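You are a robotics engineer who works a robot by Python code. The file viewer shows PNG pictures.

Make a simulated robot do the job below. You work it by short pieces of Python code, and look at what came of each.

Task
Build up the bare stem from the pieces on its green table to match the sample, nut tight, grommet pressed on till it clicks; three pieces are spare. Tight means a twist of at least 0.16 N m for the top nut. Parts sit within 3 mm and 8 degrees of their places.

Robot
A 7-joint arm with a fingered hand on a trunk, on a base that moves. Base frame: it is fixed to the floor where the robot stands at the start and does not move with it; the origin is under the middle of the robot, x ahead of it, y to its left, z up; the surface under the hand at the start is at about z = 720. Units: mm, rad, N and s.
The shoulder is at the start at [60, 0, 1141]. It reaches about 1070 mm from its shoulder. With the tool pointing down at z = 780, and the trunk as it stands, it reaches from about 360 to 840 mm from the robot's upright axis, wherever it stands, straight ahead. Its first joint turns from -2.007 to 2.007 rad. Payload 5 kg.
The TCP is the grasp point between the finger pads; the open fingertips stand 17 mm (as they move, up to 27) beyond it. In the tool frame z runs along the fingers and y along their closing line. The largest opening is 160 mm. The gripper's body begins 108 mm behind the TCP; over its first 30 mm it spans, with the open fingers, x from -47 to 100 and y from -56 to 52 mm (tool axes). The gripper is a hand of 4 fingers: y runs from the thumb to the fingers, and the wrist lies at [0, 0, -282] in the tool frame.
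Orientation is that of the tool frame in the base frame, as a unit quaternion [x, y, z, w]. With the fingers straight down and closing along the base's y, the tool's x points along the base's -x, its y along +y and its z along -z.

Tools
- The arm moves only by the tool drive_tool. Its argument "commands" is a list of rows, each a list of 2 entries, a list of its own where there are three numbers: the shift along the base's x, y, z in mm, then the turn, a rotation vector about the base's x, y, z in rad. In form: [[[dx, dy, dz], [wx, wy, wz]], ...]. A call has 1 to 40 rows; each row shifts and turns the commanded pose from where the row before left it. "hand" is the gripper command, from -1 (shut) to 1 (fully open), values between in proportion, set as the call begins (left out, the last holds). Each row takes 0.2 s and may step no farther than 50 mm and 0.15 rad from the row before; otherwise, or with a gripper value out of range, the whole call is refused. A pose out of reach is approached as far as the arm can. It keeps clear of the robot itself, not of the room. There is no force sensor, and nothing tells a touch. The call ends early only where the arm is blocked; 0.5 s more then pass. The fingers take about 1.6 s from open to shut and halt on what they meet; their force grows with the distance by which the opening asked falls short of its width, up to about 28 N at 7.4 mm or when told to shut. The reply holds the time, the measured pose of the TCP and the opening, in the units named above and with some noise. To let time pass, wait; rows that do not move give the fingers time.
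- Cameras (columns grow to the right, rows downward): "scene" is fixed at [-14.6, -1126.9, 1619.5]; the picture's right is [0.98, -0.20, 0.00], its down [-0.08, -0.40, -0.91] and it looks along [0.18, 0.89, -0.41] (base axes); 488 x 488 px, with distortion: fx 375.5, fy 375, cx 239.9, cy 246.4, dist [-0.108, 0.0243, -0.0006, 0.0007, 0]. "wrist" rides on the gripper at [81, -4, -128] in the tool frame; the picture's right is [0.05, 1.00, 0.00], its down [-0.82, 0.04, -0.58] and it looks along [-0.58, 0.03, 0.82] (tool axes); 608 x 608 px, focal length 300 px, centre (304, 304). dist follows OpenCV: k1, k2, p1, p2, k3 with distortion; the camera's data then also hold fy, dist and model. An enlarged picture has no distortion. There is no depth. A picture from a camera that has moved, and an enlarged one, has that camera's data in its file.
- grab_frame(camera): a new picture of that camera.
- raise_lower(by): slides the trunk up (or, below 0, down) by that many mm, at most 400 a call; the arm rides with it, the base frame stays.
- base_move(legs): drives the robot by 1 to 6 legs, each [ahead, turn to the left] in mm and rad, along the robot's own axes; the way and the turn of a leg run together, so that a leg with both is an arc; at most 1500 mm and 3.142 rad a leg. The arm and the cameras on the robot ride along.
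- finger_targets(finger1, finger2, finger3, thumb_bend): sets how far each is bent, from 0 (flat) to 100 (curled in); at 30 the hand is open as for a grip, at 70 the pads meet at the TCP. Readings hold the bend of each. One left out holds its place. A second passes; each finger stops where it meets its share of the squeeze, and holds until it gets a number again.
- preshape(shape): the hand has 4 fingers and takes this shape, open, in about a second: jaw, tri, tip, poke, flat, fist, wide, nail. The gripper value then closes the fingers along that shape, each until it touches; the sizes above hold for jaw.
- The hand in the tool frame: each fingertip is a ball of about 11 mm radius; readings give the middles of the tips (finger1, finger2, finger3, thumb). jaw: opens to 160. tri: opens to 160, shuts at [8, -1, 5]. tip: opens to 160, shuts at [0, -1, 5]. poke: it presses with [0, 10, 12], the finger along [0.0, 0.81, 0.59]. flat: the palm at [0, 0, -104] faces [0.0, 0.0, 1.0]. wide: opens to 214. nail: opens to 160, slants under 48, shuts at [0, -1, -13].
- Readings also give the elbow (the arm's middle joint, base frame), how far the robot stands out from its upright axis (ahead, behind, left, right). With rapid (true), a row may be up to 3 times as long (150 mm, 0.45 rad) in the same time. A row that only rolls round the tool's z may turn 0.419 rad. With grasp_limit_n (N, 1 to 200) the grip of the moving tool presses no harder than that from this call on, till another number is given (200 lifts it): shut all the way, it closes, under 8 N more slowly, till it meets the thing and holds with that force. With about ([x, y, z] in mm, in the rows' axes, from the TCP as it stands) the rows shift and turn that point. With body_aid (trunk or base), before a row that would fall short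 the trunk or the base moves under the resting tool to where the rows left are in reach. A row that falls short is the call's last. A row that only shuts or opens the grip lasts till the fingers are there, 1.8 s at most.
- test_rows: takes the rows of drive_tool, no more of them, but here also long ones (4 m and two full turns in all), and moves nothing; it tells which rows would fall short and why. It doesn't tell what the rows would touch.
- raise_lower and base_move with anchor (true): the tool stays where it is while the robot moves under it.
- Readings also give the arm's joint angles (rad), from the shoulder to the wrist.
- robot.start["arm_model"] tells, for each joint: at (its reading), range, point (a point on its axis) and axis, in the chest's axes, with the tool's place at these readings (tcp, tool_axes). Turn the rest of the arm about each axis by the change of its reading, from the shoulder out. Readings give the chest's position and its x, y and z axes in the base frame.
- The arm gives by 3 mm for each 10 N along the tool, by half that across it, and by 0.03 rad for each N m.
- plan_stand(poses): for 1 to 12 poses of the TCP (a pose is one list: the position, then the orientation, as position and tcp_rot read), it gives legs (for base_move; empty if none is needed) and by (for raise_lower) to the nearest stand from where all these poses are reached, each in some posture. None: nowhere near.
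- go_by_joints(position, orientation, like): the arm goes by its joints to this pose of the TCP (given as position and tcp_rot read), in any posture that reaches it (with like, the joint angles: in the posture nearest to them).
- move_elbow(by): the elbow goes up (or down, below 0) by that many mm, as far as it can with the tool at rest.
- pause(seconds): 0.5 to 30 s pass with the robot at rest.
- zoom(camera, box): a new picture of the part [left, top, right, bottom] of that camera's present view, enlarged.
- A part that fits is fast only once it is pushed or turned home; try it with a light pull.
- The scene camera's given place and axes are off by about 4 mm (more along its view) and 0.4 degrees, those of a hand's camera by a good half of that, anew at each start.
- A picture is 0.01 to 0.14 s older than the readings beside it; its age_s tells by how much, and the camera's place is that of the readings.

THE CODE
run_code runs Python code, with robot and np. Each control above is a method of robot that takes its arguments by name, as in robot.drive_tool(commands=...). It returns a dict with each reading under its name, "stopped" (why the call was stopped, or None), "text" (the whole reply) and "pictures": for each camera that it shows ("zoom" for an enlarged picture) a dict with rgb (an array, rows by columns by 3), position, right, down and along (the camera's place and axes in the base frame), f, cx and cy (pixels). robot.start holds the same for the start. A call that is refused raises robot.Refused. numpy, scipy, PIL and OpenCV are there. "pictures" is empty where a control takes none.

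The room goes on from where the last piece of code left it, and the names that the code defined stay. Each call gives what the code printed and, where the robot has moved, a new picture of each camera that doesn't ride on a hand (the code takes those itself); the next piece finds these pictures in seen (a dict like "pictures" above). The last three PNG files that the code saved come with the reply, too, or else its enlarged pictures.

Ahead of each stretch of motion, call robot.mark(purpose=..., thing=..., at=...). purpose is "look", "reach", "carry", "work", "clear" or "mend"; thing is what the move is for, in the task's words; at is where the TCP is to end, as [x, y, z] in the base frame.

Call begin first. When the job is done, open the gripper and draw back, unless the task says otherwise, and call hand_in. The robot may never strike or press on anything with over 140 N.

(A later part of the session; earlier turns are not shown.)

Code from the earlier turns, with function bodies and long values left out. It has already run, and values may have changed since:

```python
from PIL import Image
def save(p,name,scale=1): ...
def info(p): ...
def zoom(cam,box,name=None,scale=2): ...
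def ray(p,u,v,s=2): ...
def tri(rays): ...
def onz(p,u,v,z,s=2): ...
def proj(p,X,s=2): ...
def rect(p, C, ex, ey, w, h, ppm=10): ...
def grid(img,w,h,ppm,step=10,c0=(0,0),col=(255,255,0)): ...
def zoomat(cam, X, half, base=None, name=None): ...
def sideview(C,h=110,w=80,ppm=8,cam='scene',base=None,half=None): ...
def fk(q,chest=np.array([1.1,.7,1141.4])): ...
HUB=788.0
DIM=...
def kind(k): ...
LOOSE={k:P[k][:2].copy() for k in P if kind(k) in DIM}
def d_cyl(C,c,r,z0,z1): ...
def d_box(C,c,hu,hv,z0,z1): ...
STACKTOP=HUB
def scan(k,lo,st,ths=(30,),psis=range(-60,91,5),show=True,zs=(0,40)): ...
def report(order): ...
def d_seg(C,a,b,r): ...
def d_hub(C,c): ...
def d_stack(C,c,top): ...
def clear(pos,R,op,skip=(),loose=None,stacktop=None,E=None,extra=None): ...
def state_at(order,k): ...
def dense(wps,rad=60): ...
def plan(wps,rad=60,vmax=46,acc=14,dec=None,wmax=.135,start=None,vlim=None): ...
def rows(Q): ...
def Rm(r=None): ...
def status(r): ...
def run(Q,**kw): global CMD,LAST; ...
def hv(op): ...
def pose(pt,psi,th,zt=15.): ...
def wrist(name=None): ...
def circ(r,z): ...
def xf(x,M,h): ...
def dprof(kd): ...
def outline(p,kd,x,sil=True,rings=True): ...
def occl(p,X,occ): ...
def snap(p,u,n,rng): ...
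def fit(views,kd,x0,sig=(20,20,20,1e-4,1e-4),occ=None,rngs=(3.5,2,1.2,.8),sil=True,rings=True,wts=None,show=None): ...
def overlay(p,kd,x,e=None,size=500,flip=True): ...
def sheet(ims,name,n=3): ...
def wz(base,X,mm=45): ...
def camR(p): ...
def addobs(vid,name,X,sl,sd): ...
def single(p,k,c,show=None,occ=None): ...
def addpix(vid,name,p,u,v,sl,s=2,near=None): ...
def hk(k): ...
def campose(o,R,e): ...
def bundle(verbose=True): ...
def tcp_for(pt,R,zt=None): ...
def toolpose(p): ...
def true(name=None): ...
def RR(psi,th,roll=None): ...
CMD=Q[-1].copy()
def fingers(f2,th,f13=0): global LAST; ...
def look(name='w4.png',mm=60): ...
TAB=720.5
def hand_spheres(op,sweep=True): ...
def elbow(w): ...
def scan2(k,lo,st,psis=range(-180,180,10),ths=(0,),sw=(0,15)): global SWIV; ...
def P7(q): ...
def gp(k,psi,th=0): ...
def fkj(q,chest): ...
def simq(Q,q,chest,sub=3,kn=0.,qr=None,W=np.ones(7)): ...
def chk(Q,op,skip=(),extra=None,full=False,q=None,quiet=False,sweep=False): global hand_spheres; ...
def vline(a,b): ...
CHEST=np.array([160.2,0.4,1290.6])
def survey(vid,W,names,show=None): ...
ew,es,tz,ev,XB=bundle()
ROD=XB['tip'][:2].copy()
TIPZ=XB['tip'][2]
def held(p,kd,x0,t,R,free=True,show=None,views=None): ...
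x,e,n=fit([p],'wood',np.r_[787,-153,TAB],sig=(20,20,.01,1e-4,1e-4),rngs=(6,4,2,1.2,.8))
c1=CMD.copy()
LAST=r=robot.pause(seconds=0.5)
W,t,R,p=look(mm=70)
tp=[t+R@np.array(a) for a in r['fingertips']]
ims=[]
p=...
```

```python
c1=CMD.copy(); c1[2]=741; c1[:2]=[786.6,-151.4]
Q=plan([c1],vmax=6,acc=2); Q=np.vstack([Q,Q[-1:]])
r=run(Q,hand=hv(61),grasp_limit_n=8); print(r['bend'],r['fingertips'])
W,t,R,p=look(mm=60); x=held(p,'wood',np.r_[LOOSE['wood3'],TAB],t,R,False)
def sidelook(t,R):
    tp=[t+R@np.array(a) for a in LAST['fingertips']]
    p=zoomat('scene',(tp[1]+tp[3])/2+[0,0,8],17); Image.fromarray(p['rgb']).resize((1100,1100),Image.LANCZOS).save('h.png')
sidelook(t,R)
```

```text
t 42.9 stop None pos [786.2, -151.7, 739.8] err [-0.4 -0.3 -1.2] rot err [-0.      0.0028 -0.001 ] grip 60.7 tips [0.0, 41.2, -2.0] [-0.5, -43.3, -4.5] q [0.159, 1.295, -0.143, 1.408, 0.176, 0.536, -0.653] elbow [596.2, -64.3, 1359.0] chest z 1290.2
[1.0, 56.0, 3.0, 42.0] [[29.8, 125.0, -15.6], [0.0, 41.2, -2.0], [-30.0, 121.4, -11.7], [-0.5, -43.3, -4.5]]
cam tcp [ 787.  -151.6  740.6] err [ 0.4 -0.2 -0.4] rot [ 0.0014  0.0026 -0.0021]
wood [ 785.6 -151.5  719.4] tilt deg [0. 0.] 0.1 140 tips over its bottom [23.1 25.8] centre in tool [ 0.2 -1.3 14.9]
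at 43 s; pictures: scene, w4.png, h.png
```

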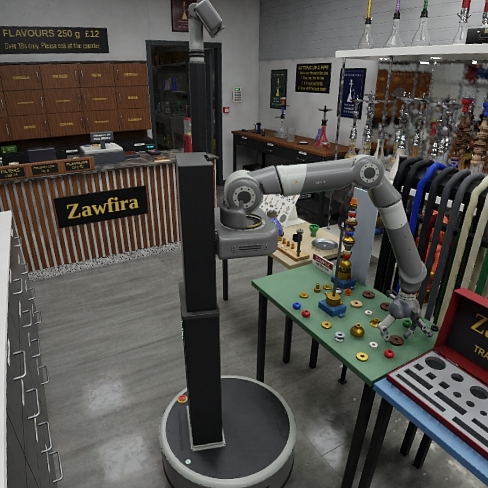

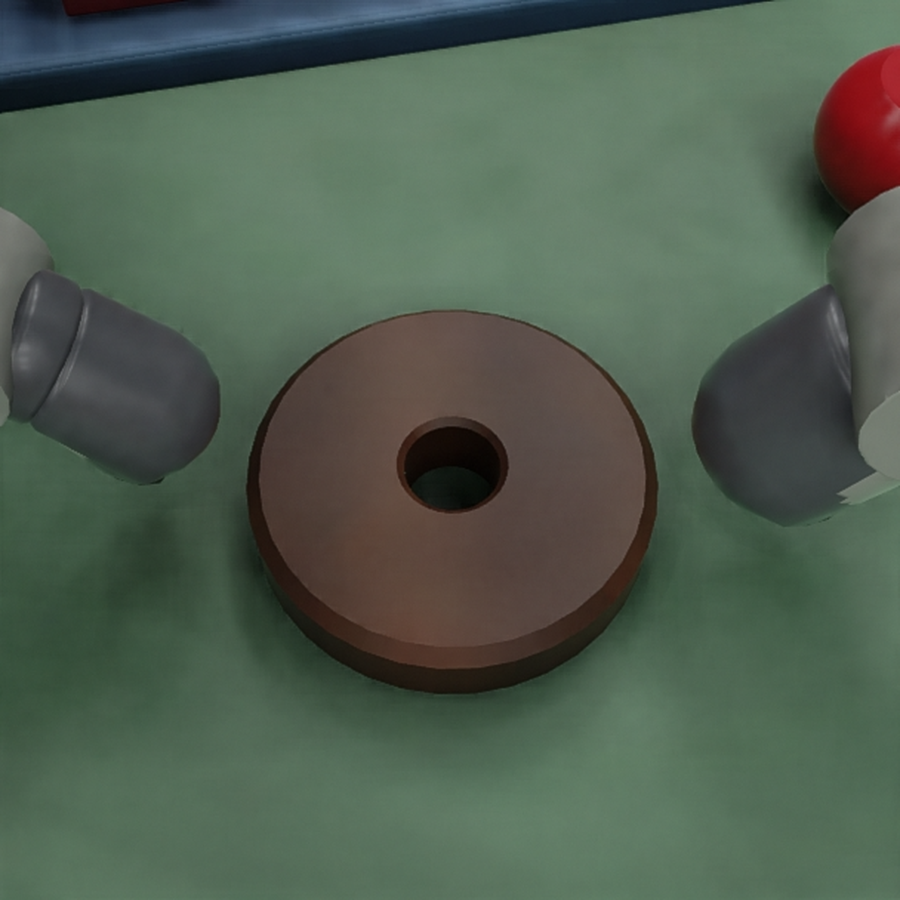

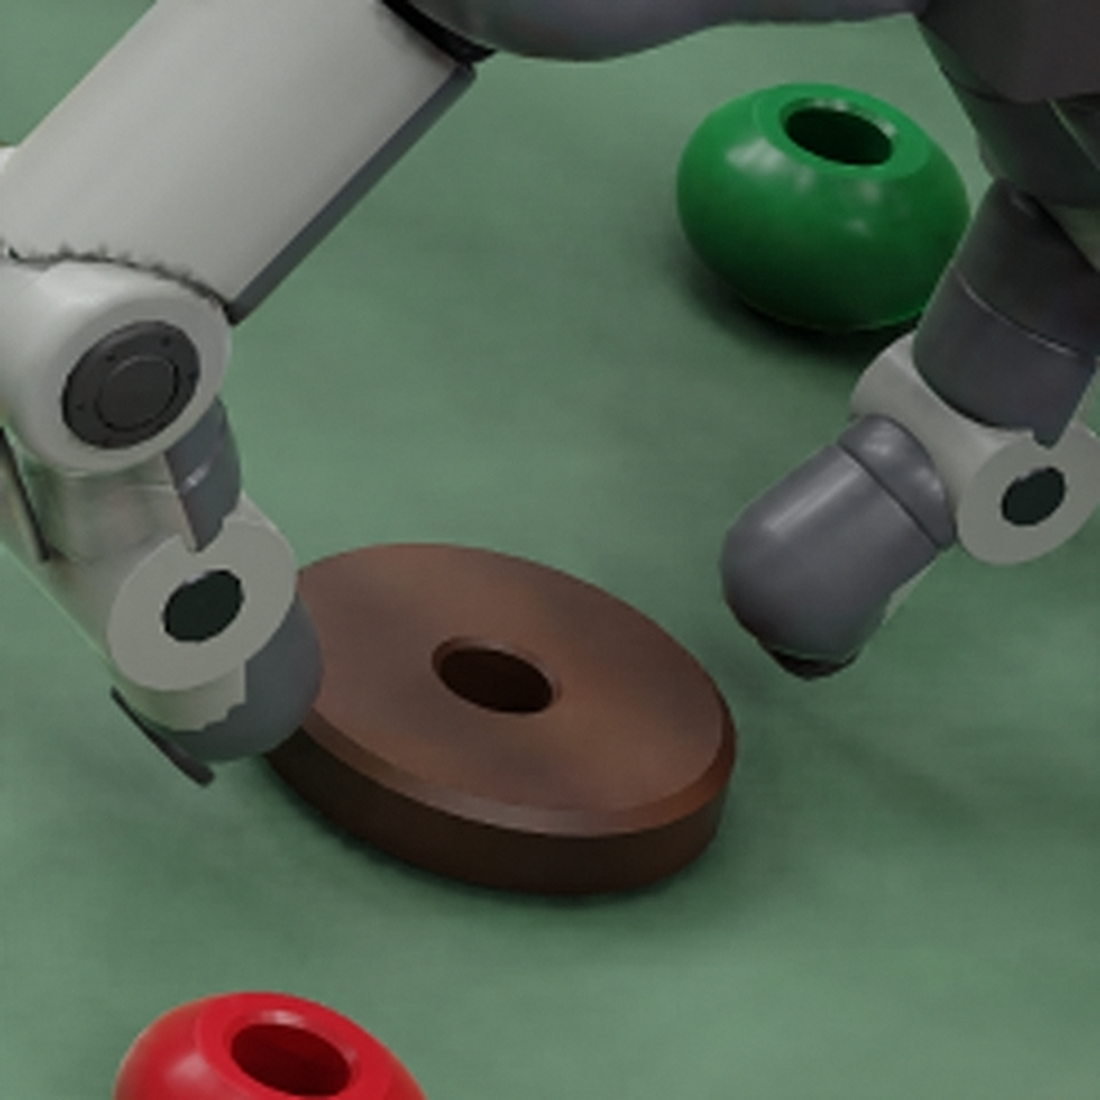

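```python
c1=CMD.copy(); c1[2]=728.3
r=run(plan([c1],vmax=4,acc=1.5),hand=hv(57),grasp_limit_n=5); print(r['bend'],r['fingertips'])
W,t,R,p=look(mm=60); x=held(p,'wood',x,t,R,False); sidelook(t,R)
```

```text
t 44.5 stop None pos [786.4, -152.2, 727.0] err [-0.2 -0.8 -1.3] rot err [ 0.0014  0.0014 -0.001 ] grip 56.7 tips [0.6, 39.3, -4.9] [-0.8, -41.6, -7.5] q [0.162, 1.323, -0.14, 1.388, 0.178, 0.529, -0.649] elbow [598.8, -68.3, 1345.4] chest z 1290.2
[2.0, 58.0, 2.0, 42.0] [[30.0, 123.8, -15.8], [0.6, 39.3, -4.9], [-29.8, 124.4, -15.3], [-0.8, -41.6, -7.5]]
cam tcp [ 785.8 -152.6  730.2] err [-0.8 -1.2  1.9] rot [-0.0006  0.0035 -0.0013]
wood [ 783.9 -152.7  721.3] tilt deg [0. 0.] 0.1 132 tips over its bottom [13.7 16.6] centre in tool [-0.  -1.8  2.7]
at 45 s; pictures: scene, w4.png, h.png
```

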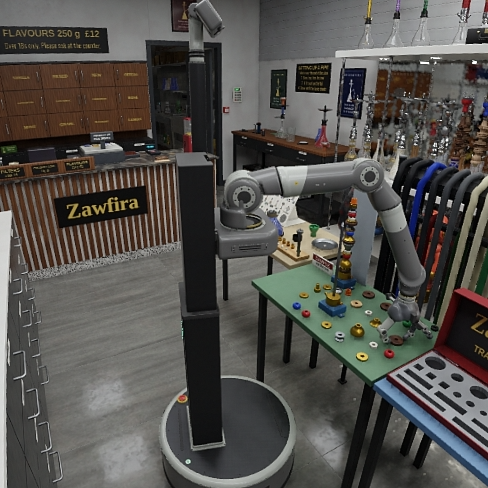

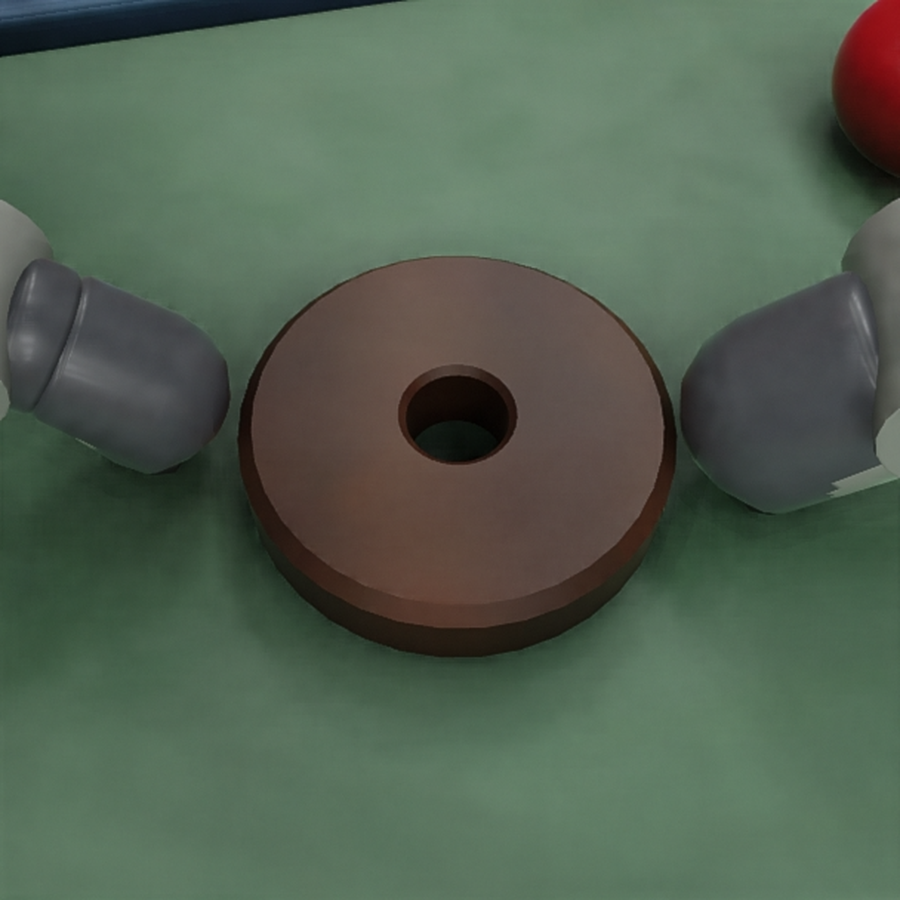

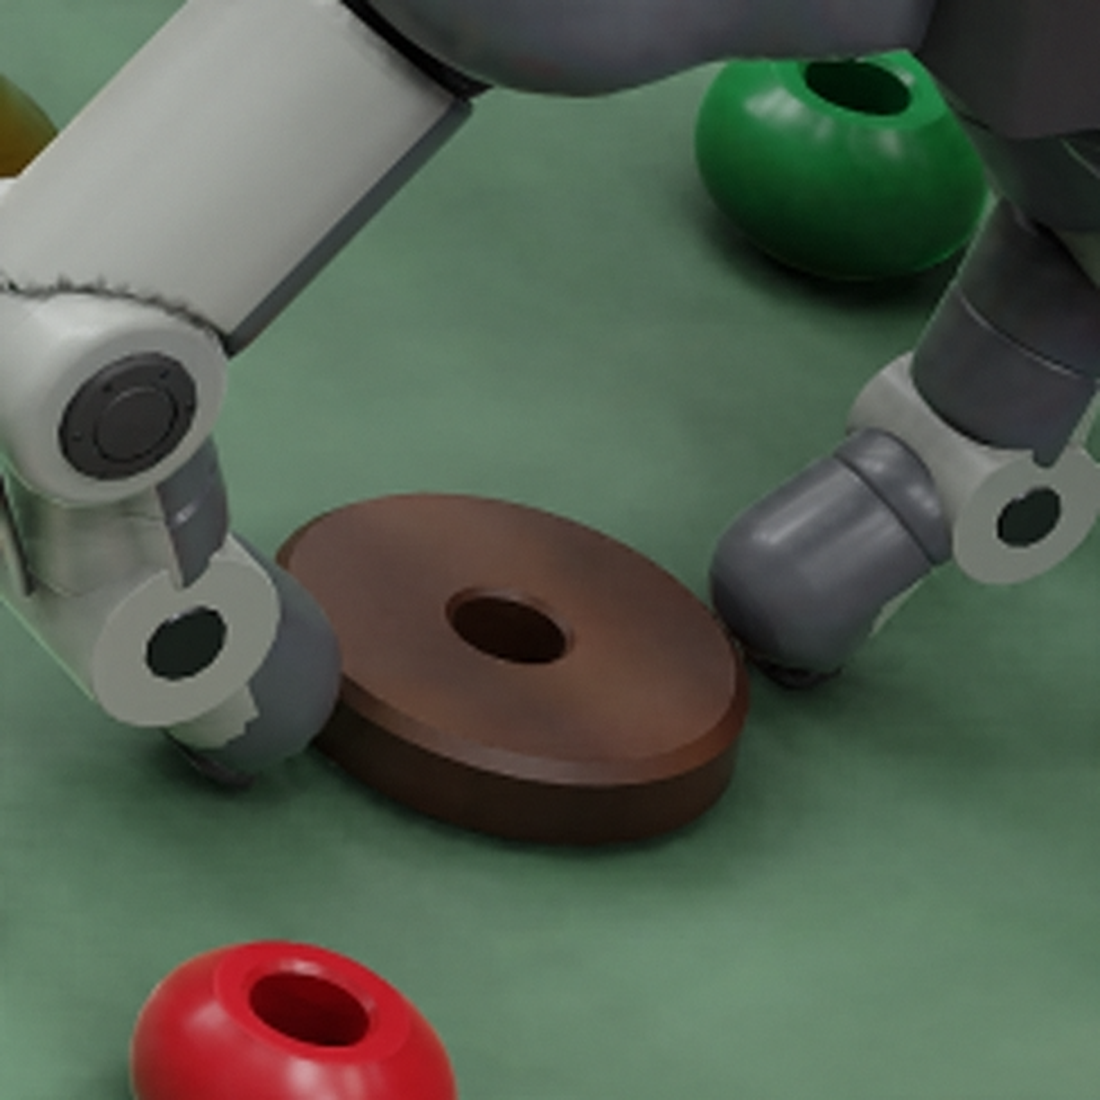

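```python
c1=CMD+[0,0,-1,0,0]; c2=CMD+[0,0,-2.2,0,0]
r=run(np.array([CMD,c1,c2,c2,c2]),hand=-1,grasp_limit_n=5); print(r['bend'],r['fingertips'])
W,t,R,p=look(mm=60); x=held(p,'wood',x,t,R); sidelook(t,R)
```

```text
t 45.8 stop None pos [786.3, -152.0, 727.6] err [-0.3 -0.6  1.5] rot err [-0.      0.0028 -0.001 ] grip 46.2 tips [-0.4, 31.9, -12.0] [0.1, -36.9, -12.1] q [0.162, 1.326, -0.141, 1.382, 0.178, 0.531, -0.649] elbow [599.9, -66.1, 1344.9] chest z 1290.2
[9.0, 64.0, 7.0, 47.0] [[30.1, 117.4, -9.5], [-0.4, 31.9, -12.0], [-29.8, 117.9, -8.8], [0.1, -36.9, -12.1]]
cam tcp [ 786.  -151.4  727.7] err [-0.6  0.   1.6] rot [-0.0006  0.0043 -0.0021]
wood [ 783.3 -151.4  719.8] tilt deg [0.4 0.2] 0.06 118 tips over its bottom [19.8 20.2] centre in tool [ 0.1 -2.7  1.6]
at 46 s; pictures: scene, w4.png, h.png
```

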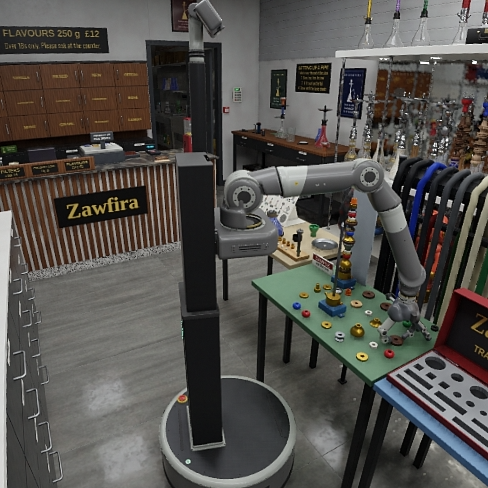

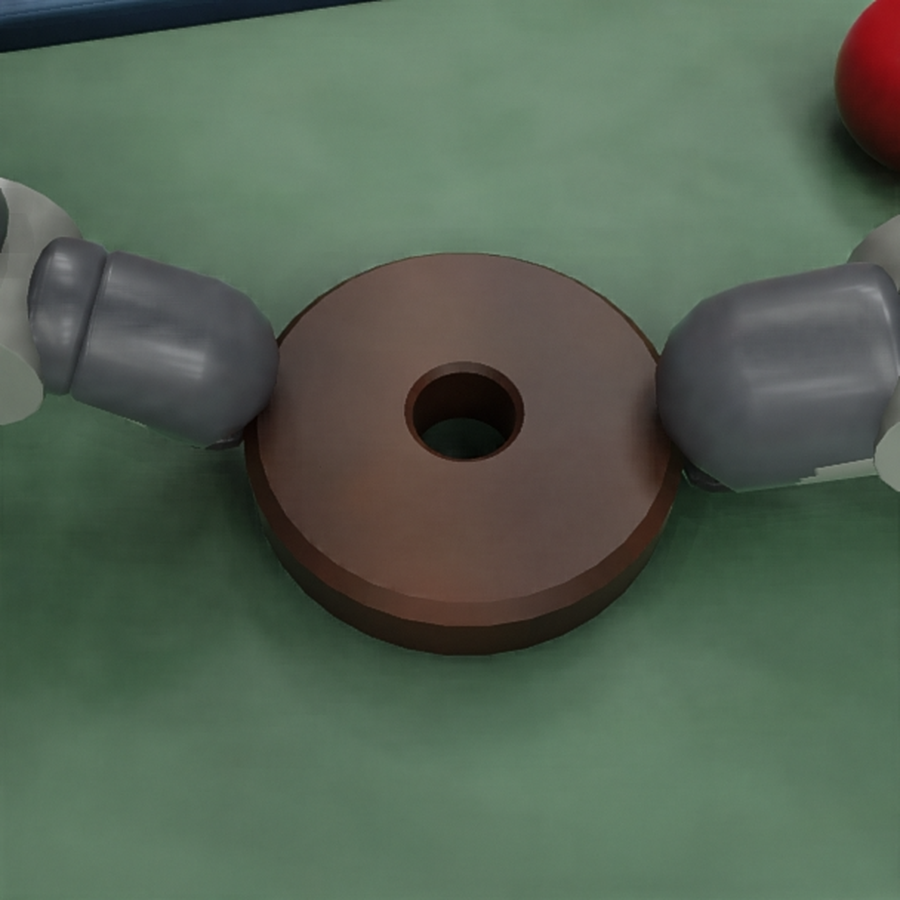

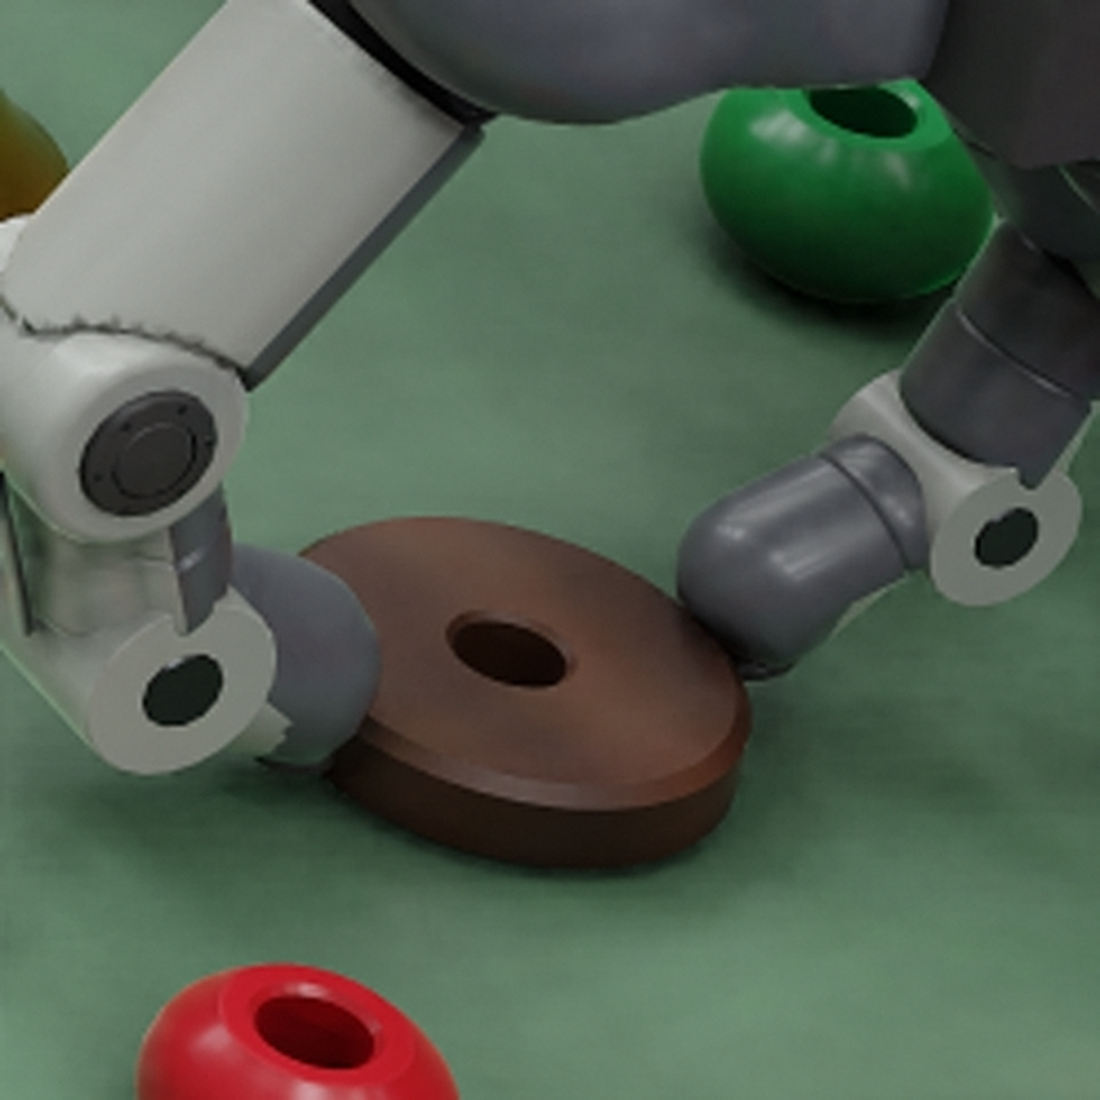

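```python
robot.mark(purpose='carry',thing='first dark wood disc',at=[633,104,800])
r=run(plan([CMD+[0,0,22,0,0]],vmax=8,acc=3)); print(r['bend'],r['fingertips'])
W,t,R,p=look(); x=held(p,'wood',x+[0,0,20,0,0],t,R); sidelook(t,R)
```

```text
t 47.2 stop None pos [787.9, -151.5, 749.6] err [ 1.3 -0.1  1.5] rot err [ 0.0014  0.0014 -0.001 ] grip 45.5 tips [-0.4, 31.9, -12.0] [0.1, -36.9, -12.1] q [0.159, 1.274, -0.143, 1.426, 0.171, 0.539, -0.651] elbow [593.5, -63.9, 1366.6] chest z 1290.2
[23.0, 64.0, 22.0, 47.0] [[30.2, 100.0, 1.9], [-0.4, 31.9, -12.0], [-30.1, 101.3, 2.0], [0.1, -36.9, -12.1]]
cam tcp [ 786.6 -151.4  749.8] err [ 0.  -0.   1.7] rot [ 0.0008  0.0027 -0.0009]
wood [ 783.9 -151.1  741.2] tilt deg [ 1.  -0.4] 0.06 116 tips over its bottom [20.5 20.8] centre in tool [ 0.4 -2.7  2.3]
at 47 s; pictures: scene, w4.png, h.png
```

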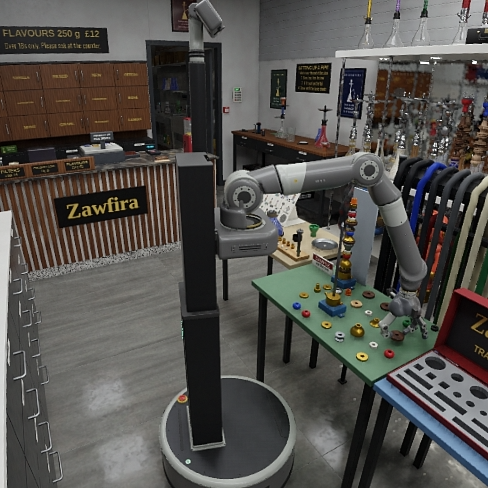

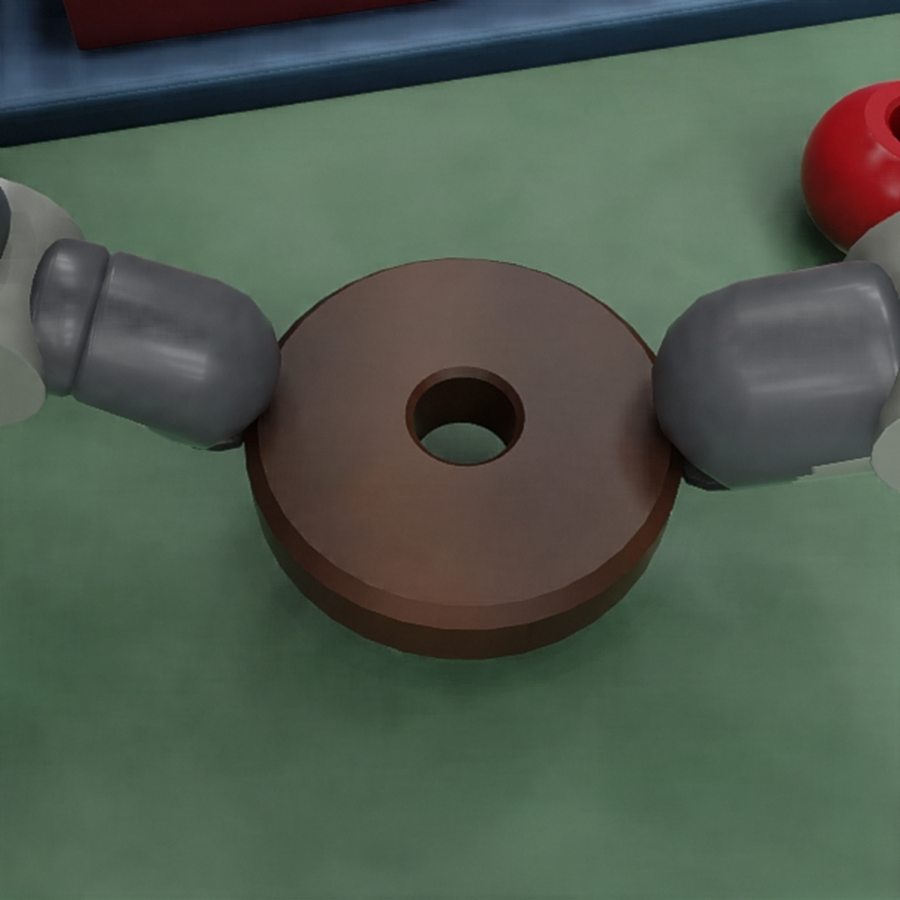

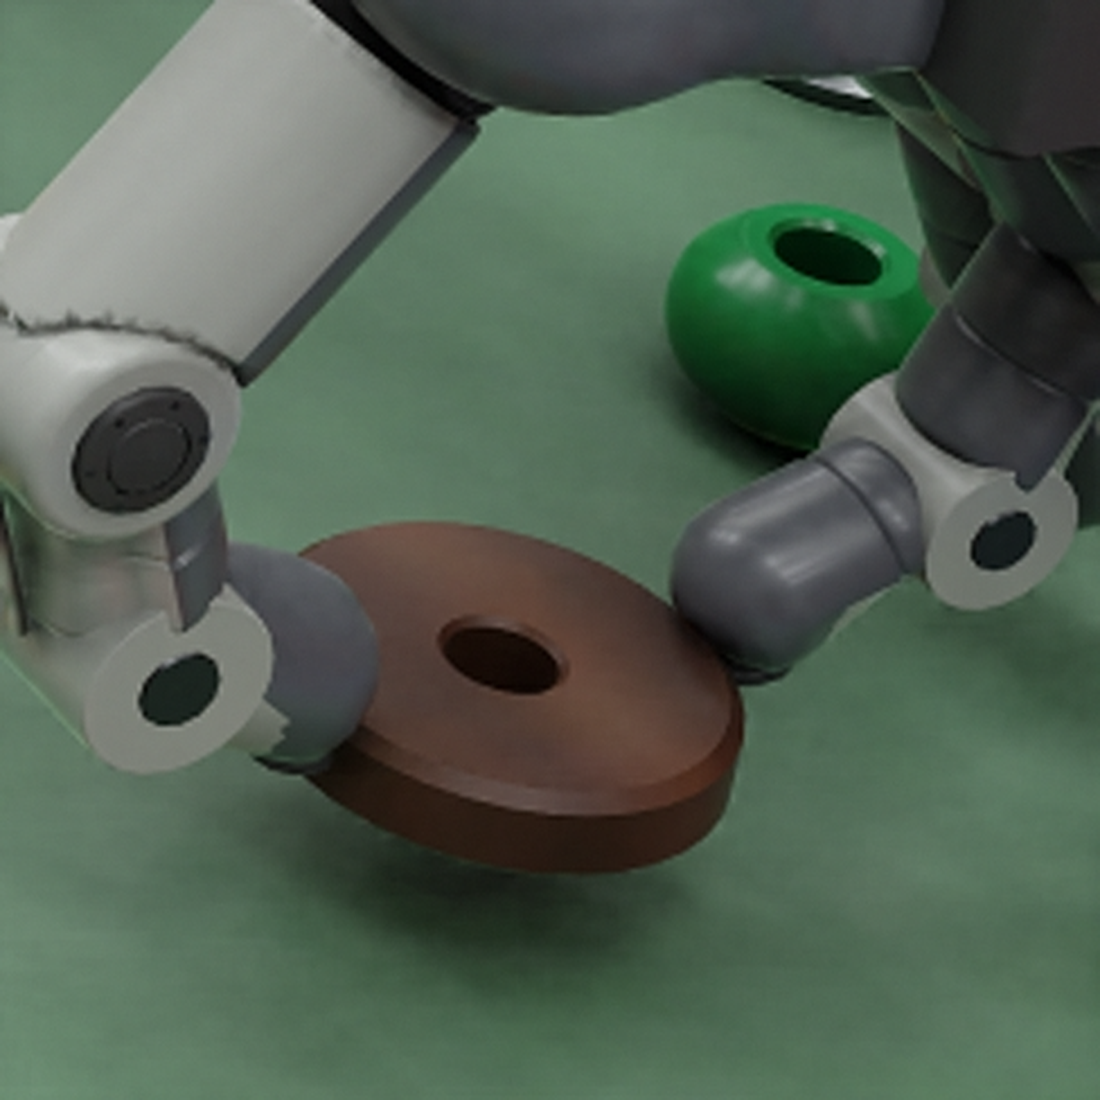

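```python
LOOSE.pop('wood3')
MODE='nail'
def hand_spheres(op,sweep=False):
    S=[]
    def chain(pts,r):
        for a,b in zip(pts[:-1],pts[1:]):
            for t in np.linspace(0,1,4): S.append(list(np.array(a)*(1-t)+np.array(b)*t)+[r])
    h=op/2+11; s=float(np.clip((70-op)/22,0,1)) if MODE=='nail' else 0; z=6-18*s
    S.append([0,h,z,11.5]); chain([[0,h+17+6*s,z-16+12*s],[0,h*.7+42+8*s,-45],[0,40,-105]],13)
    S.append([0,-h-2,z-1,13]); chain([[0,-h-12-14*s,z-22+18*s],[0,-h*.7-45-12*s,-48],[0,-40,-105]],15)
    for x in (30,-30):
        S.append([x,124,-14,11]); chain([[x,112,-28],[x,88,-58],[x,40,-105]],13)
    S+= [[0,0,-138,50],[0,-25,-125,32],[20,28,-125,28],[-20,28,-125,28],[86,-4,-134,20],[60,-4,-136,10],[0,0,-190,33],[0,0,-230,40],[0,0,-282,56],[-48,0,-133,12],[-48,0,-150,12]]
    if sweep:
        for x in (30,-30): S+=[[x,110,-3,11],[x,96,4,11],[x,88,7,11],[x,90,-18,13]]
    return np.array(S,float)
def piece_spheres(kd,c):
    d,h=DIM[kd]; r=min(h,d)/2
    return np.array([[c[0]+(d/2-r)*np.cos(a),c[1]+(d/2-r)*np.sin(a),c[2],r+1] for a in np.linspace(0,2*np.pi,8,endpoint=False)])
def at(pt,psi,th,off): return np.r_[np.array(pt,float)-RR(psi,th)@off,psi,th]
HELD=np.array([0.4,-2.7,2.0]); PSI=-35
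top=at([*ROD,TIPZ+6.3+12],PSI,0,HELD); print(top)
Q=plan([CMD+[-8,12,170,8,0],[690,5,1150,-45,0],top],rad=[90,60],vmax=42,acc=9,dec=7)
cs,qs=chk(Q,46,extra=piece_spheres('wood',HELD),full=True,sweep=True); print(robot.test_rows(commands=rows(Q))['text'][:100])
def slide(start,off,zend,psi,th=33,z1=None,z2=None,xy0=None,xy1=None,vfast=36,vin=6,vend=4):
    # path of the held point down the rod: thread, tilt about it, slide
    c0=start[:3]+RR(*start[3:])@off; xy0=ROD if xy0 is None else xy0; xy1=xy0 if xy1 is None else xy1
    z1=TIPZ-30 if z1 is None else z1; z2=TIPZ-82 if z2 is None else z2
    S=np.linspace(c0[2],zend,2000); h=abs(S[1]-S[0])
    u=np.clip((z1-S)/(z1-z2),0,1); tilt=th*(u*u*(3-2*u)*.5+u*.5)
    v=np.full(len(S),float(vfast)); v[S>z1]=vin; v[S>TIPZ+22]=vin*2
    if th: v=np.minimum(v,np.degrees(.11)*h/np.maximum(np.abs(np.gradient(tilt)),1e-9))
    v[S<zend+6]=np.minimum(v[S<zend+6],vend); v[0]=v[-1]=0
    for i in range(1,len(S)): v[i]=min(v[i],np.sqrt(v[i-1]**2+2*7*h))
    for i in range(len(S)-2,-1,-1): v[i]=min(v[i],np.sqrt(v[i+1]**2+2*7*h))
    T=np.r_[0,np.cumsum(2*h/(v[1:]+v[:-1]))]; N=int(np.ceil(T[-1])); tt=np.linspace(0,T[-1],N+1); out=[]
    for z,a in zip(np.interp(tt,T,S),np.interp(tt,T,tilt)):
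        f=np.clip((c0[2]-z)/5,0,1); g_=np.clip((z1-z)/(z1-HUB),0,1); xy=c0[:2]*(1-f)+f*(xy0*(1-g_)+xy1*g_)
        out.append(at([*xy,z],psi,a,off))
    return np.array(out)
QS=slide(top,HELD,HUB+8,PSI); cs2,qs2=chk(QS,46,q=qs[-1],skip=('hub',),full=True,sweep=True); print(np.round(qs2[::3],2))
```

```text
[ 637.54328096  105.55536589 1140.28521097  -35.            0.        ]
[(17, 'green/48'), (17, 'green/48'), (19, 'green/48'), (32, 'green/49'), (52, 'lid/27'), (60, 'lid/27'), (75, 'lid/28'), (96, 'lid/28'), (123, 'lid/54'), (109, 'rod/40'), (95, 'rod/40'), (95, 'rod/40'), (110, 'rod/40'), (83, 'rod/55'), (53, 'rod/55'), (29, 'rod/56'), (14, 'rod/56'), (12, 'rod/56'), (15, 'rod/56'), (16, 'rod/58')]
rows 19 min clearance (12.6, 'rod/56') at row 17 | limit margins [1.73 0.52 2.41 0.44 2.6  1.87 1.96] min|q6| 0.54 max dq 0.09 q end [-0.23  0.2   0.02  2.12 -0.26  0.95 -0.96]
every row is in reach
fingertips at the last pose, as now bent (base frame): [[670.0, 204.0, 1138.0]
[(30, 'rod/9'), (27, 'rod/9'), (23, 'rod/9'), (19, 'rod/9'), (17, 'rod/9'), (15, 'rod/9'), (14, 'rod/9'), (14, 'rod/9'), (14, 'rod/9'), (14, 'rod/9'), (14, 'rod/9'), (14, 'rod/9'), (14, 'rod/9'), (14, 'rod/9'), (15, 'rod/9'), (15, 'rod/9'), (15, 'rod/9'), (15, 'rod/45'), (15, 'rod/45'), (15, 'rod/45'), (15, 'rod/45'), (15, 'rod/45'), (15, 'rod/45'), (15, 'rod/45'), (15, 'rod/45'), (11, 'stack/9'), (8, 'stack/9')]
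rows 26 min clearance (8.7, 'stack/9') at row 26 | limit margins [0.7  0.52 1.86 0.15 0.52 1.91 1.09] min|q6| 0.14 max dq 0.42 q end [-0.85  1.13 -0.24  2.17 -2.34  0.51  1.91]
[[-0.23  0.2   0.02  2.12 -0.26  0.95 -0.96]
 [-0.23  0.23  0.02  2.13 -0.25  0.91 -0.95]
 [-0.23  0.26  0.02  2.15 -0.23  0.86 -0.93]
 [-0.24  0.29  0.02  2.16 -0.23  0.79 -0.89]
 [-0.61  0.29 -0.2   2.33 -0.67  0.49 -0.17]
 [-1.13  0.48 -0.58  2.42 -1.3   0.35  0.75]
 [-1.13  0.77 -0.56  2.37 -1.94  0.22  1.6 ]
 [-0.9   1.   -0.29  2.26 -2.27  0.44  1.85]
 [-0.86  1.12 -0.24  2.18 -2.33  0.5   1.91]]
at 47 s; pictures: scene
```

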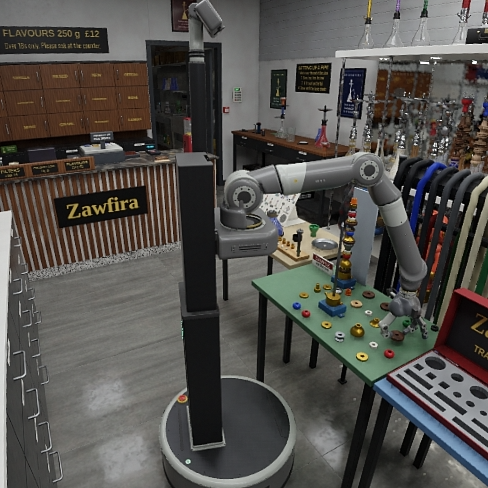

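```python
for psi in (-90,-75,-60,-50,45,60,75,90):
    top=at([*ROD,TIPZ+6.3+12],psi,0,HELD)
    Q=plan([CMD+[-8,12,170,(psi+88)*.2,0],[690,5,1150,psi+(-88-psi)*.2,0],top],rad=[90,60],vmax=42,acc=9,dec=7)
    qs=simq(Q,LAST['joint angles'],CHEST,sub=2); print(psi,end=' ')
    QS=slide(top,HELD,HUB+8,psi); cs2,qs2=chk(QS,46,q=qs[-1],skip=('hub','rod','stack'),sweep=True)
```

```text
-90 rows 26 min clearance (32.5, 'light/49') at row 26 | limit margins [1.05 0.52 2.15 0.41 2.27 1.85 2.25] min|q6| 0.67 max dq 0.13 q end [-0.83  1.2  -0.32  1.77 -0.45  0.67  0.75]
-75 rows 26 min clearance (27.1, 'cone/49') at row 26 | limit margins [1.01 0.52 2.16 0.4  2.15 1.91 2.17] min|q6| 0.48 max dq 0.18 q end [-0.91  1.18 -0.34  1.89 -0.62  0.48  0.83]
-60 rows 26 min clearance (11.3, 'cone/49') at row 26 | limit margins [0.92 0.52 2.14 0.34 1.99 1.91 2.  ] min|q6| 0.26 max dq 0.21 q end [-1.03  1.2  -0.42  2.   -0.82  0.26  1.  ]
-50 rows 26 min clearance (8.5, 'cone/49') at row 26 | limit margins [0.77 0.52 2.01 0.26 1.81 1.91 1.79] min|q6| 0.04 max dq 0.25 q end [-1.19  1.26 -0.55  2.07 -0.97  0.04  1.21]
45 rows 26 min clearance (31.5, 'block/49') at row 26 | limit margins [1.03 0.53 1.6  0.02 2.47 1.91 0.3 ] min|q6| 0.06 max dq 0.25 q end [ 0.69  1.3   0.55  2.28  0.1  -0.62 -2.7 ]
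60 rows 26 min clearance (31.6, 'blue/47') at row 26 | limit margins [ 0.97  0.53  1.6   0.11  2.44  1.9  -0.11] min|q6| 0.02 max dq 0.21 q end [ 0.77  1.31  0.59  2.2   0.07 -0.32 -3.11]
75 rows 26 min clearance (27.0, 'red1/48') at row 26 | limit margins [ 1.    0.54  1.64  0.22  2.4   1.9  -0.36] min|q6| 0.0 max dq 0.16 q end [ 0.74  1.28  0.58  2.11 -0.01 -0.04 -3.36]
90 rows 26 min clearance (23.7, 'red1/48') at row 26 | limit margins [ 1.06  0.55  1.68  0.33  2.37  1.9  -0.52] min|q6| 0.22 max dq 0.14 q end [ 0.68  1.27  0.57  2.   -0.15  0.22 -3.52]
at 47 s; pictures: none, as the robot has not moved
```

```python
PSI=-82
top=at([*ROD,TIPZ+6.3+12],PSI,0,HELD)
Q=plan([CMD+[-8,12,170,1,0],[690,5,1152,-83,0],top],rad=[90,60],vmax=42,acc=9,dec=7)
cs,qs=chk(Q,46,extra=piece_spheres('wood',HELD),sweep=True)
if min(cs)[0]>8:
    r=run(Q); print(r['bend'])
    W,t,R,p=look(mm=70); x=held(p,'wood',np.r_[t+R@HELD-[0,0,6.3],0,0],t,R)
    ps=zoomat('scene',[*ROD,TIPZ+8],12,name='h.png')
```

```text
rows 19 min clearance (12.8, 'rod/55') at row 17 | limit margins [1.51 0.52 2.28 0.45 2.67 1.86 2.33] min|q6| 0.54 max dq 0.09 q end [-0.44  0.21 -0.22  2.12 -0.19  0.96 -0.21]
t 51.5 stop None pos [636.2, 102.5, 1142.7] err [-2.2 -1.1  2.4] rot err [-0.0008  0.0113 -0.0008] grip 45.5 tips [-0.4, 31.9, -12.0] [0.1, -36.9, -12.1] q [-0.433, 0.209, -0.209, 2.117, -0.195, 0.967, -0.209] elbow [327.4, 40.6, 1662.4] chest z 1292.0
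[23.0, 64.0, 22.0, 47.0]
cam tcp [ 637.3  103.3 1142.4] err [-1.1 -0.2  2.1] rot [-0.0023  0.0069 -0.0027]
wood [ 634.6  103.3 1133.6] tilt deg [ 1.1 -0.9] 0.07 116 tips over its bottom [20.5 21.1] centre in tool [ 0.4 -2.7  2.5]
at 51 s; pictures: scene, w4.png, h.png
```

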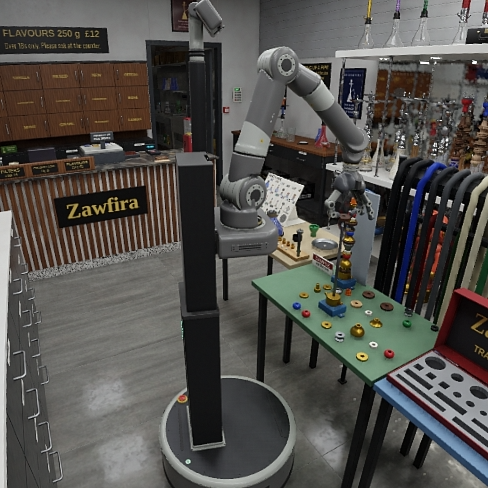

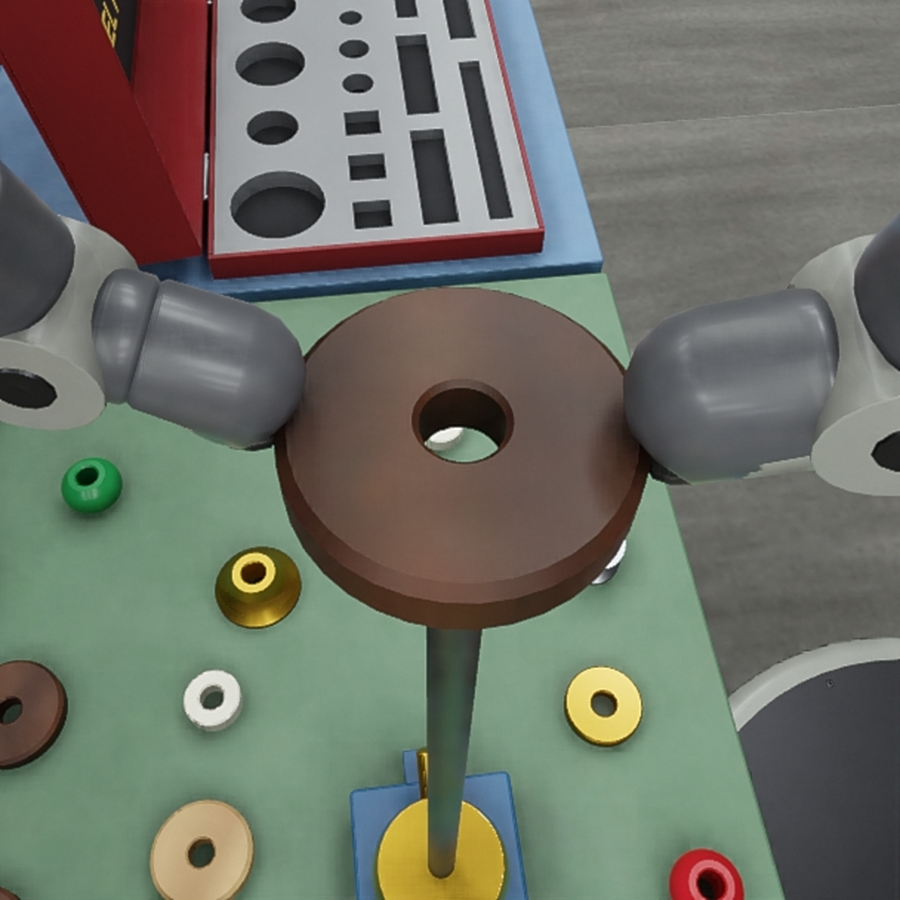

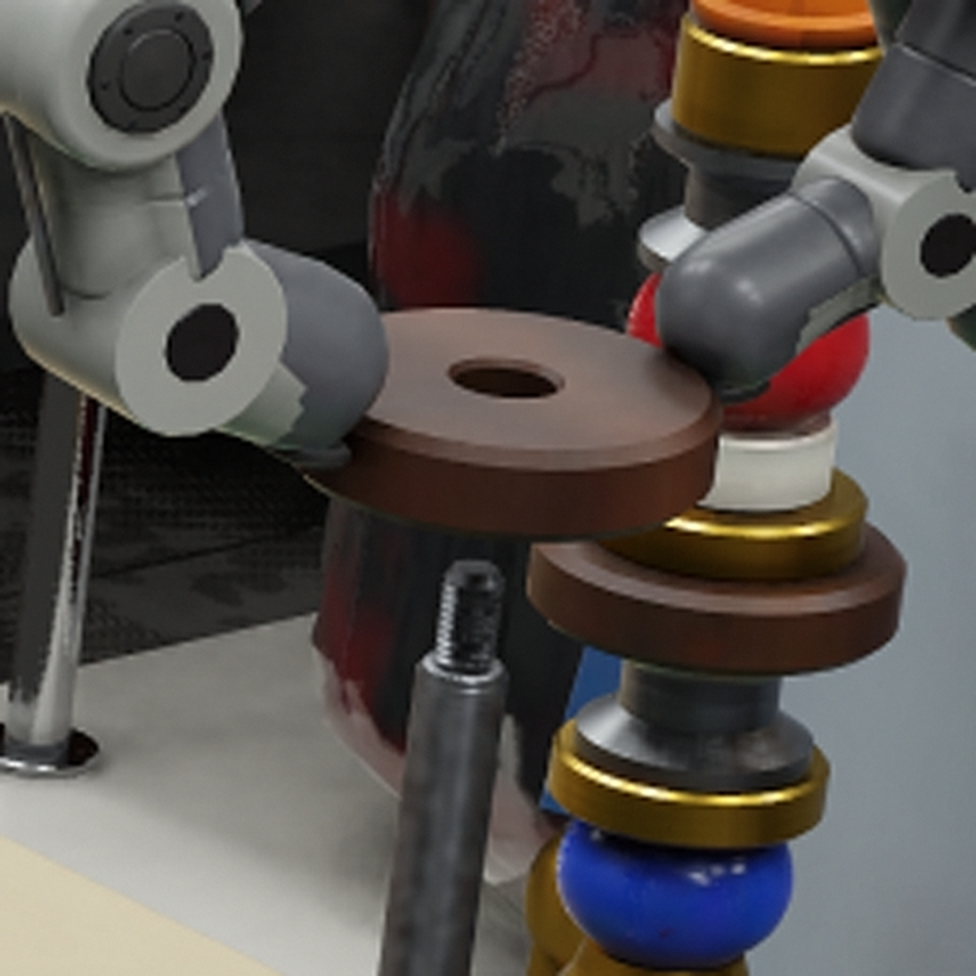

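```python
def corr(p,e):
    o,R_=campose(np.array(p['position'],float),camR(p),e); q=dict(p); q.update(position=o,right=R_[:,0],down=R_[:,1],along=R_[:,2]); return q
def rodlat(p,z0,z1,zq,rad=6.,rng=2.5):
    d=np.r_[ROD,0]-p['position']; d[2]=0; d/=np.linalg.norm(d); n=np.array([d[1],-d[0],0]); zs=np.linspace(z0,z1,40); off=0
    for rg in (rng,1.2):
        L=[];ok=np.ones(40,bool)
        for s in (1,-1):
            X=np.array([[*ROD,z] for z in zs])+n*(s*rad+off); u=proj(p,X,1); du=proj(p,X+n,1)-u; k=np.linalg.norm(du,axis=1)
            e,o=snap(p,u,du/k[:,None],rg*k.mean()); L.append(((e-u)*du).sum(1)/k**2+off); ok&=o
        m=(L[0]+L[1])/2; wd=L[0]-L[1]; ok&=abs(wd-np.median(wd[ok]))<.5; off=float(np.median(m[ok]))
    return n,off,round(float(np.std(m[ok])),2),round(float(np.median(wd[ok])),2),int(ok.sum())
def align(kd,off,zr=None,free=True,zs=(1065,1098),sil=True):
    W,t,R=true(); h=DIM[kd][1]; c=t+R@off; show=[]
    p=wz(W,c,DIM[kd][0]*.5+22); tp=[t+R@np.array(a) for a in LAST['fingertips']]; occ=np.array([[*tp[1],12.5],[*tp[3],14.5]])
    x,e,n=fit([p],kd,np.r_[c-[0,0,h/2],0,0],sig=(20,20,20)+((.2,.2) if free else (1e-4,1e-4)),occ=occ,rngs=(5,3,2,1.2,.8),show=show,sil=sil)
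    bot=xf(x,np.zeros((1,3)),h)[0]; offn=R.T@(x[:3]+[0,0,h/2]-t)
    print('wrist fit',np.round(x[:3],1),'tilt',np.round(np.degrees(x[3:]),1),e,n,'centre in tool',np.round(offn,1))
    zr=zr or (max(STACKTOP+15,960),1050); pr=wz(W,[*ROD,np.mean(zr)],55); n1,o1,s1,w1,k1=rodlat(pr,*zr,TIPZ); a1=(bot[:2]-ROD)@n1[:2]-o1
    ps=corr(zoomat('scene',[*ROD,(TIPZ+c[2])/2-8],13),es); n2,o2,s2,w2,k2=rodlat(ps,*zs,TIPZ)
    xs,e2,m2=fit([ps],kd,x,sig=(3,3,5,1e-4,1e-4),occ=occ,rngs=(4,2,1.2,.8),show=show,sil=sil); bs=xf(xs,np.zeros((1,3)),h)[0]; a2=(bs[:2]-ROD)@n2[:2]-o2
    A=np.array([n1[:2]/.25,n2[:2]/.25,[1/1.2,0],[0,1/1.2]]); b=np.r_[a1/.25,a2/.25,(bot[:2]-ROD)/1.2]; d=np.linalg.lstsq(A,b,rcond=None)[0]
    print('rod lat wrist',round(o1,2),s1,w1,k1,'scene',round(o2,2),s2,w2,k2,'| scene fit',np.round(xs[:3],1),e2,m2)
    print('piece-rod lateral: wrist',round(a1,2),'scene',round(a2,2),'=> offset',np.round(d,2),'plain',np.round(bot[:2]-ROD,2),'gap over tip',round(bot[2]-TIPZ,1))
    sheet([np.array(Image.fromarray(a).resize((700,700))) for a in show],'fit.png',2)
    return d,offn,t,x
d,offn,t,x=align('wood',HELD)
```

```text
cam tcp [ 637.3  103.3 1142.4] err [-1.1 -0.2  2.1] rot [-0.0023  0.0069 -0.0027]
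wrist fit [ 634.6  103.4 1133.8] tilt [ 1.2 -0.9] 0.08 116 centre in tool [ 0.5 -2.7  2.3]
rod lat wrist 1.15 0.09 -0.0 39 scene 0.2 0.07 -0.26 40 | scene fit [ 636.4  102.8 1134.5] 0.12 110
piece-rod lateral: wrist -0.14 scene 0.82 => offset [ 0.31 -1.  ] plain [-1.02 -0.06] gap over tip 13.8
at 51 s; pictures: fit.png
```

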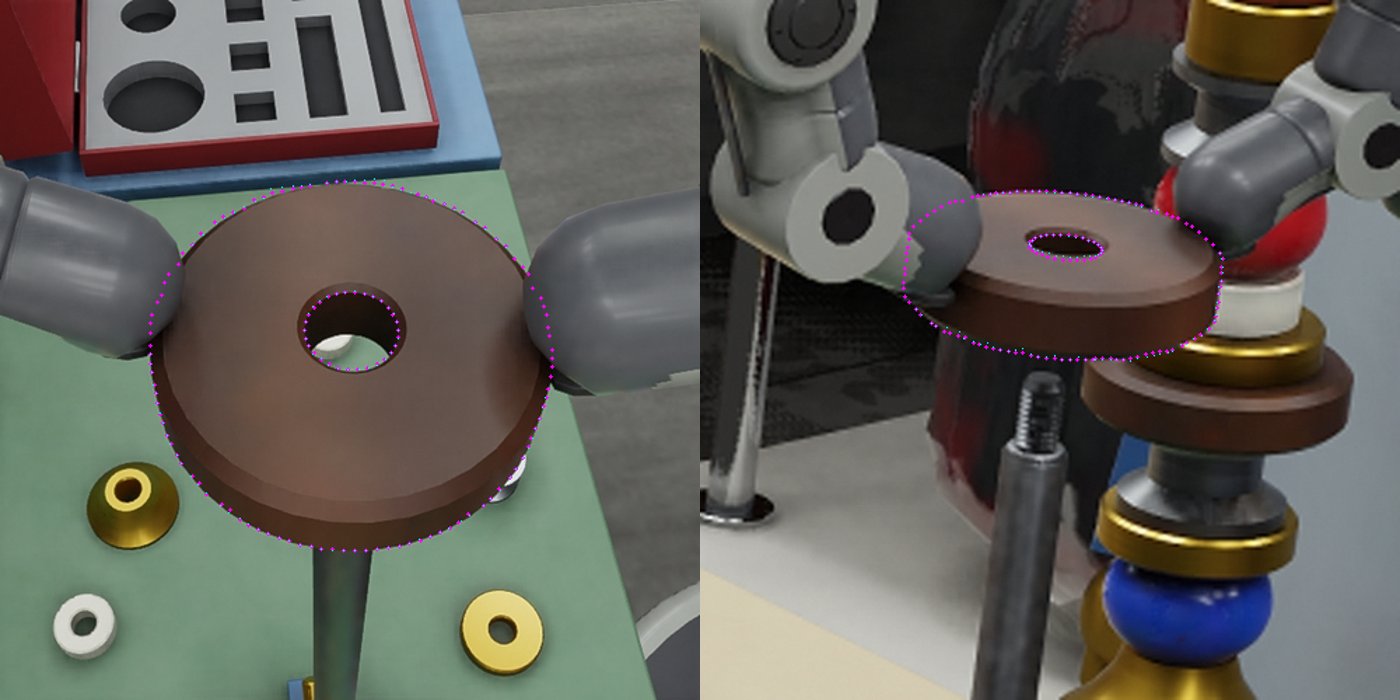

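```python
HUB=789.; STACKTOP=HUB; HELD=np.array([0.4,-2.7,2.2]); AIM=np.array([634.9,104.0])
QS=slide(CMD,HELD,HUB+6.3+2.5,PSI,xy0=AIM); cs,qs=chk(QS,46,skip=('hub','stack'),sweep=True)
print(robot.test_rows(commands=rows(QS))['text'][:60])
robot.mark(purpose='carry',thing='first dark wood disc',at=[float(a) for a in QS[-1][:3]])
r=run(QS); print(r['bend'])
W,t,R,p=look(mm=70); x=held(p,'wood',np.r_[t+R@HELD-[0,0,6.3],0,0],t,R)
ps=zoomat('scene',[*ROD,HUB+30],28,name='h.png')
```

```text
rows 26 min clearance (15.0, 'rod/9') at row 6 | limit margins [1.04 0.52 2.17 0.41 2.2  1.9  2.21] min|q6| 0.57 max dq 0.16 q end [-0.87  1.18 -0.32  1.84 -0.55  0.57  0.79]
every row is in reach
fingertips at the last pose, as now be
t 57.0 stop None pos [636.7, 104.8, 800.8] err [-0.8 -0.4  0.9] rot err [0.0051 0.0008 0.0064] grip 45.6 tips [0.5, 32.2, -10.7] [0.1, -36.9, -12.1] q [-0.88, 1.182, -0.337, 1.843, -0.51, 0.562, 0.764] elbow [465.9, 281.2, 1406.5] chest z 1291.7
[23.0, 64.0, 22.0, 47.0]
cam tcp [636.9 104.8 801.5] err [-0.6 -0.5  1.6] rot [0.0025 0.0008 0.0017]
wood [633.6 105.5 791.2] tilt deg [-2.4 -2.3] 0.18 108 tips over its bottom [19.  20.4] centre in tool [ 3.2 -3.1  2.7]
at 57 s; pictures: scene, w4.png, h.png
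```

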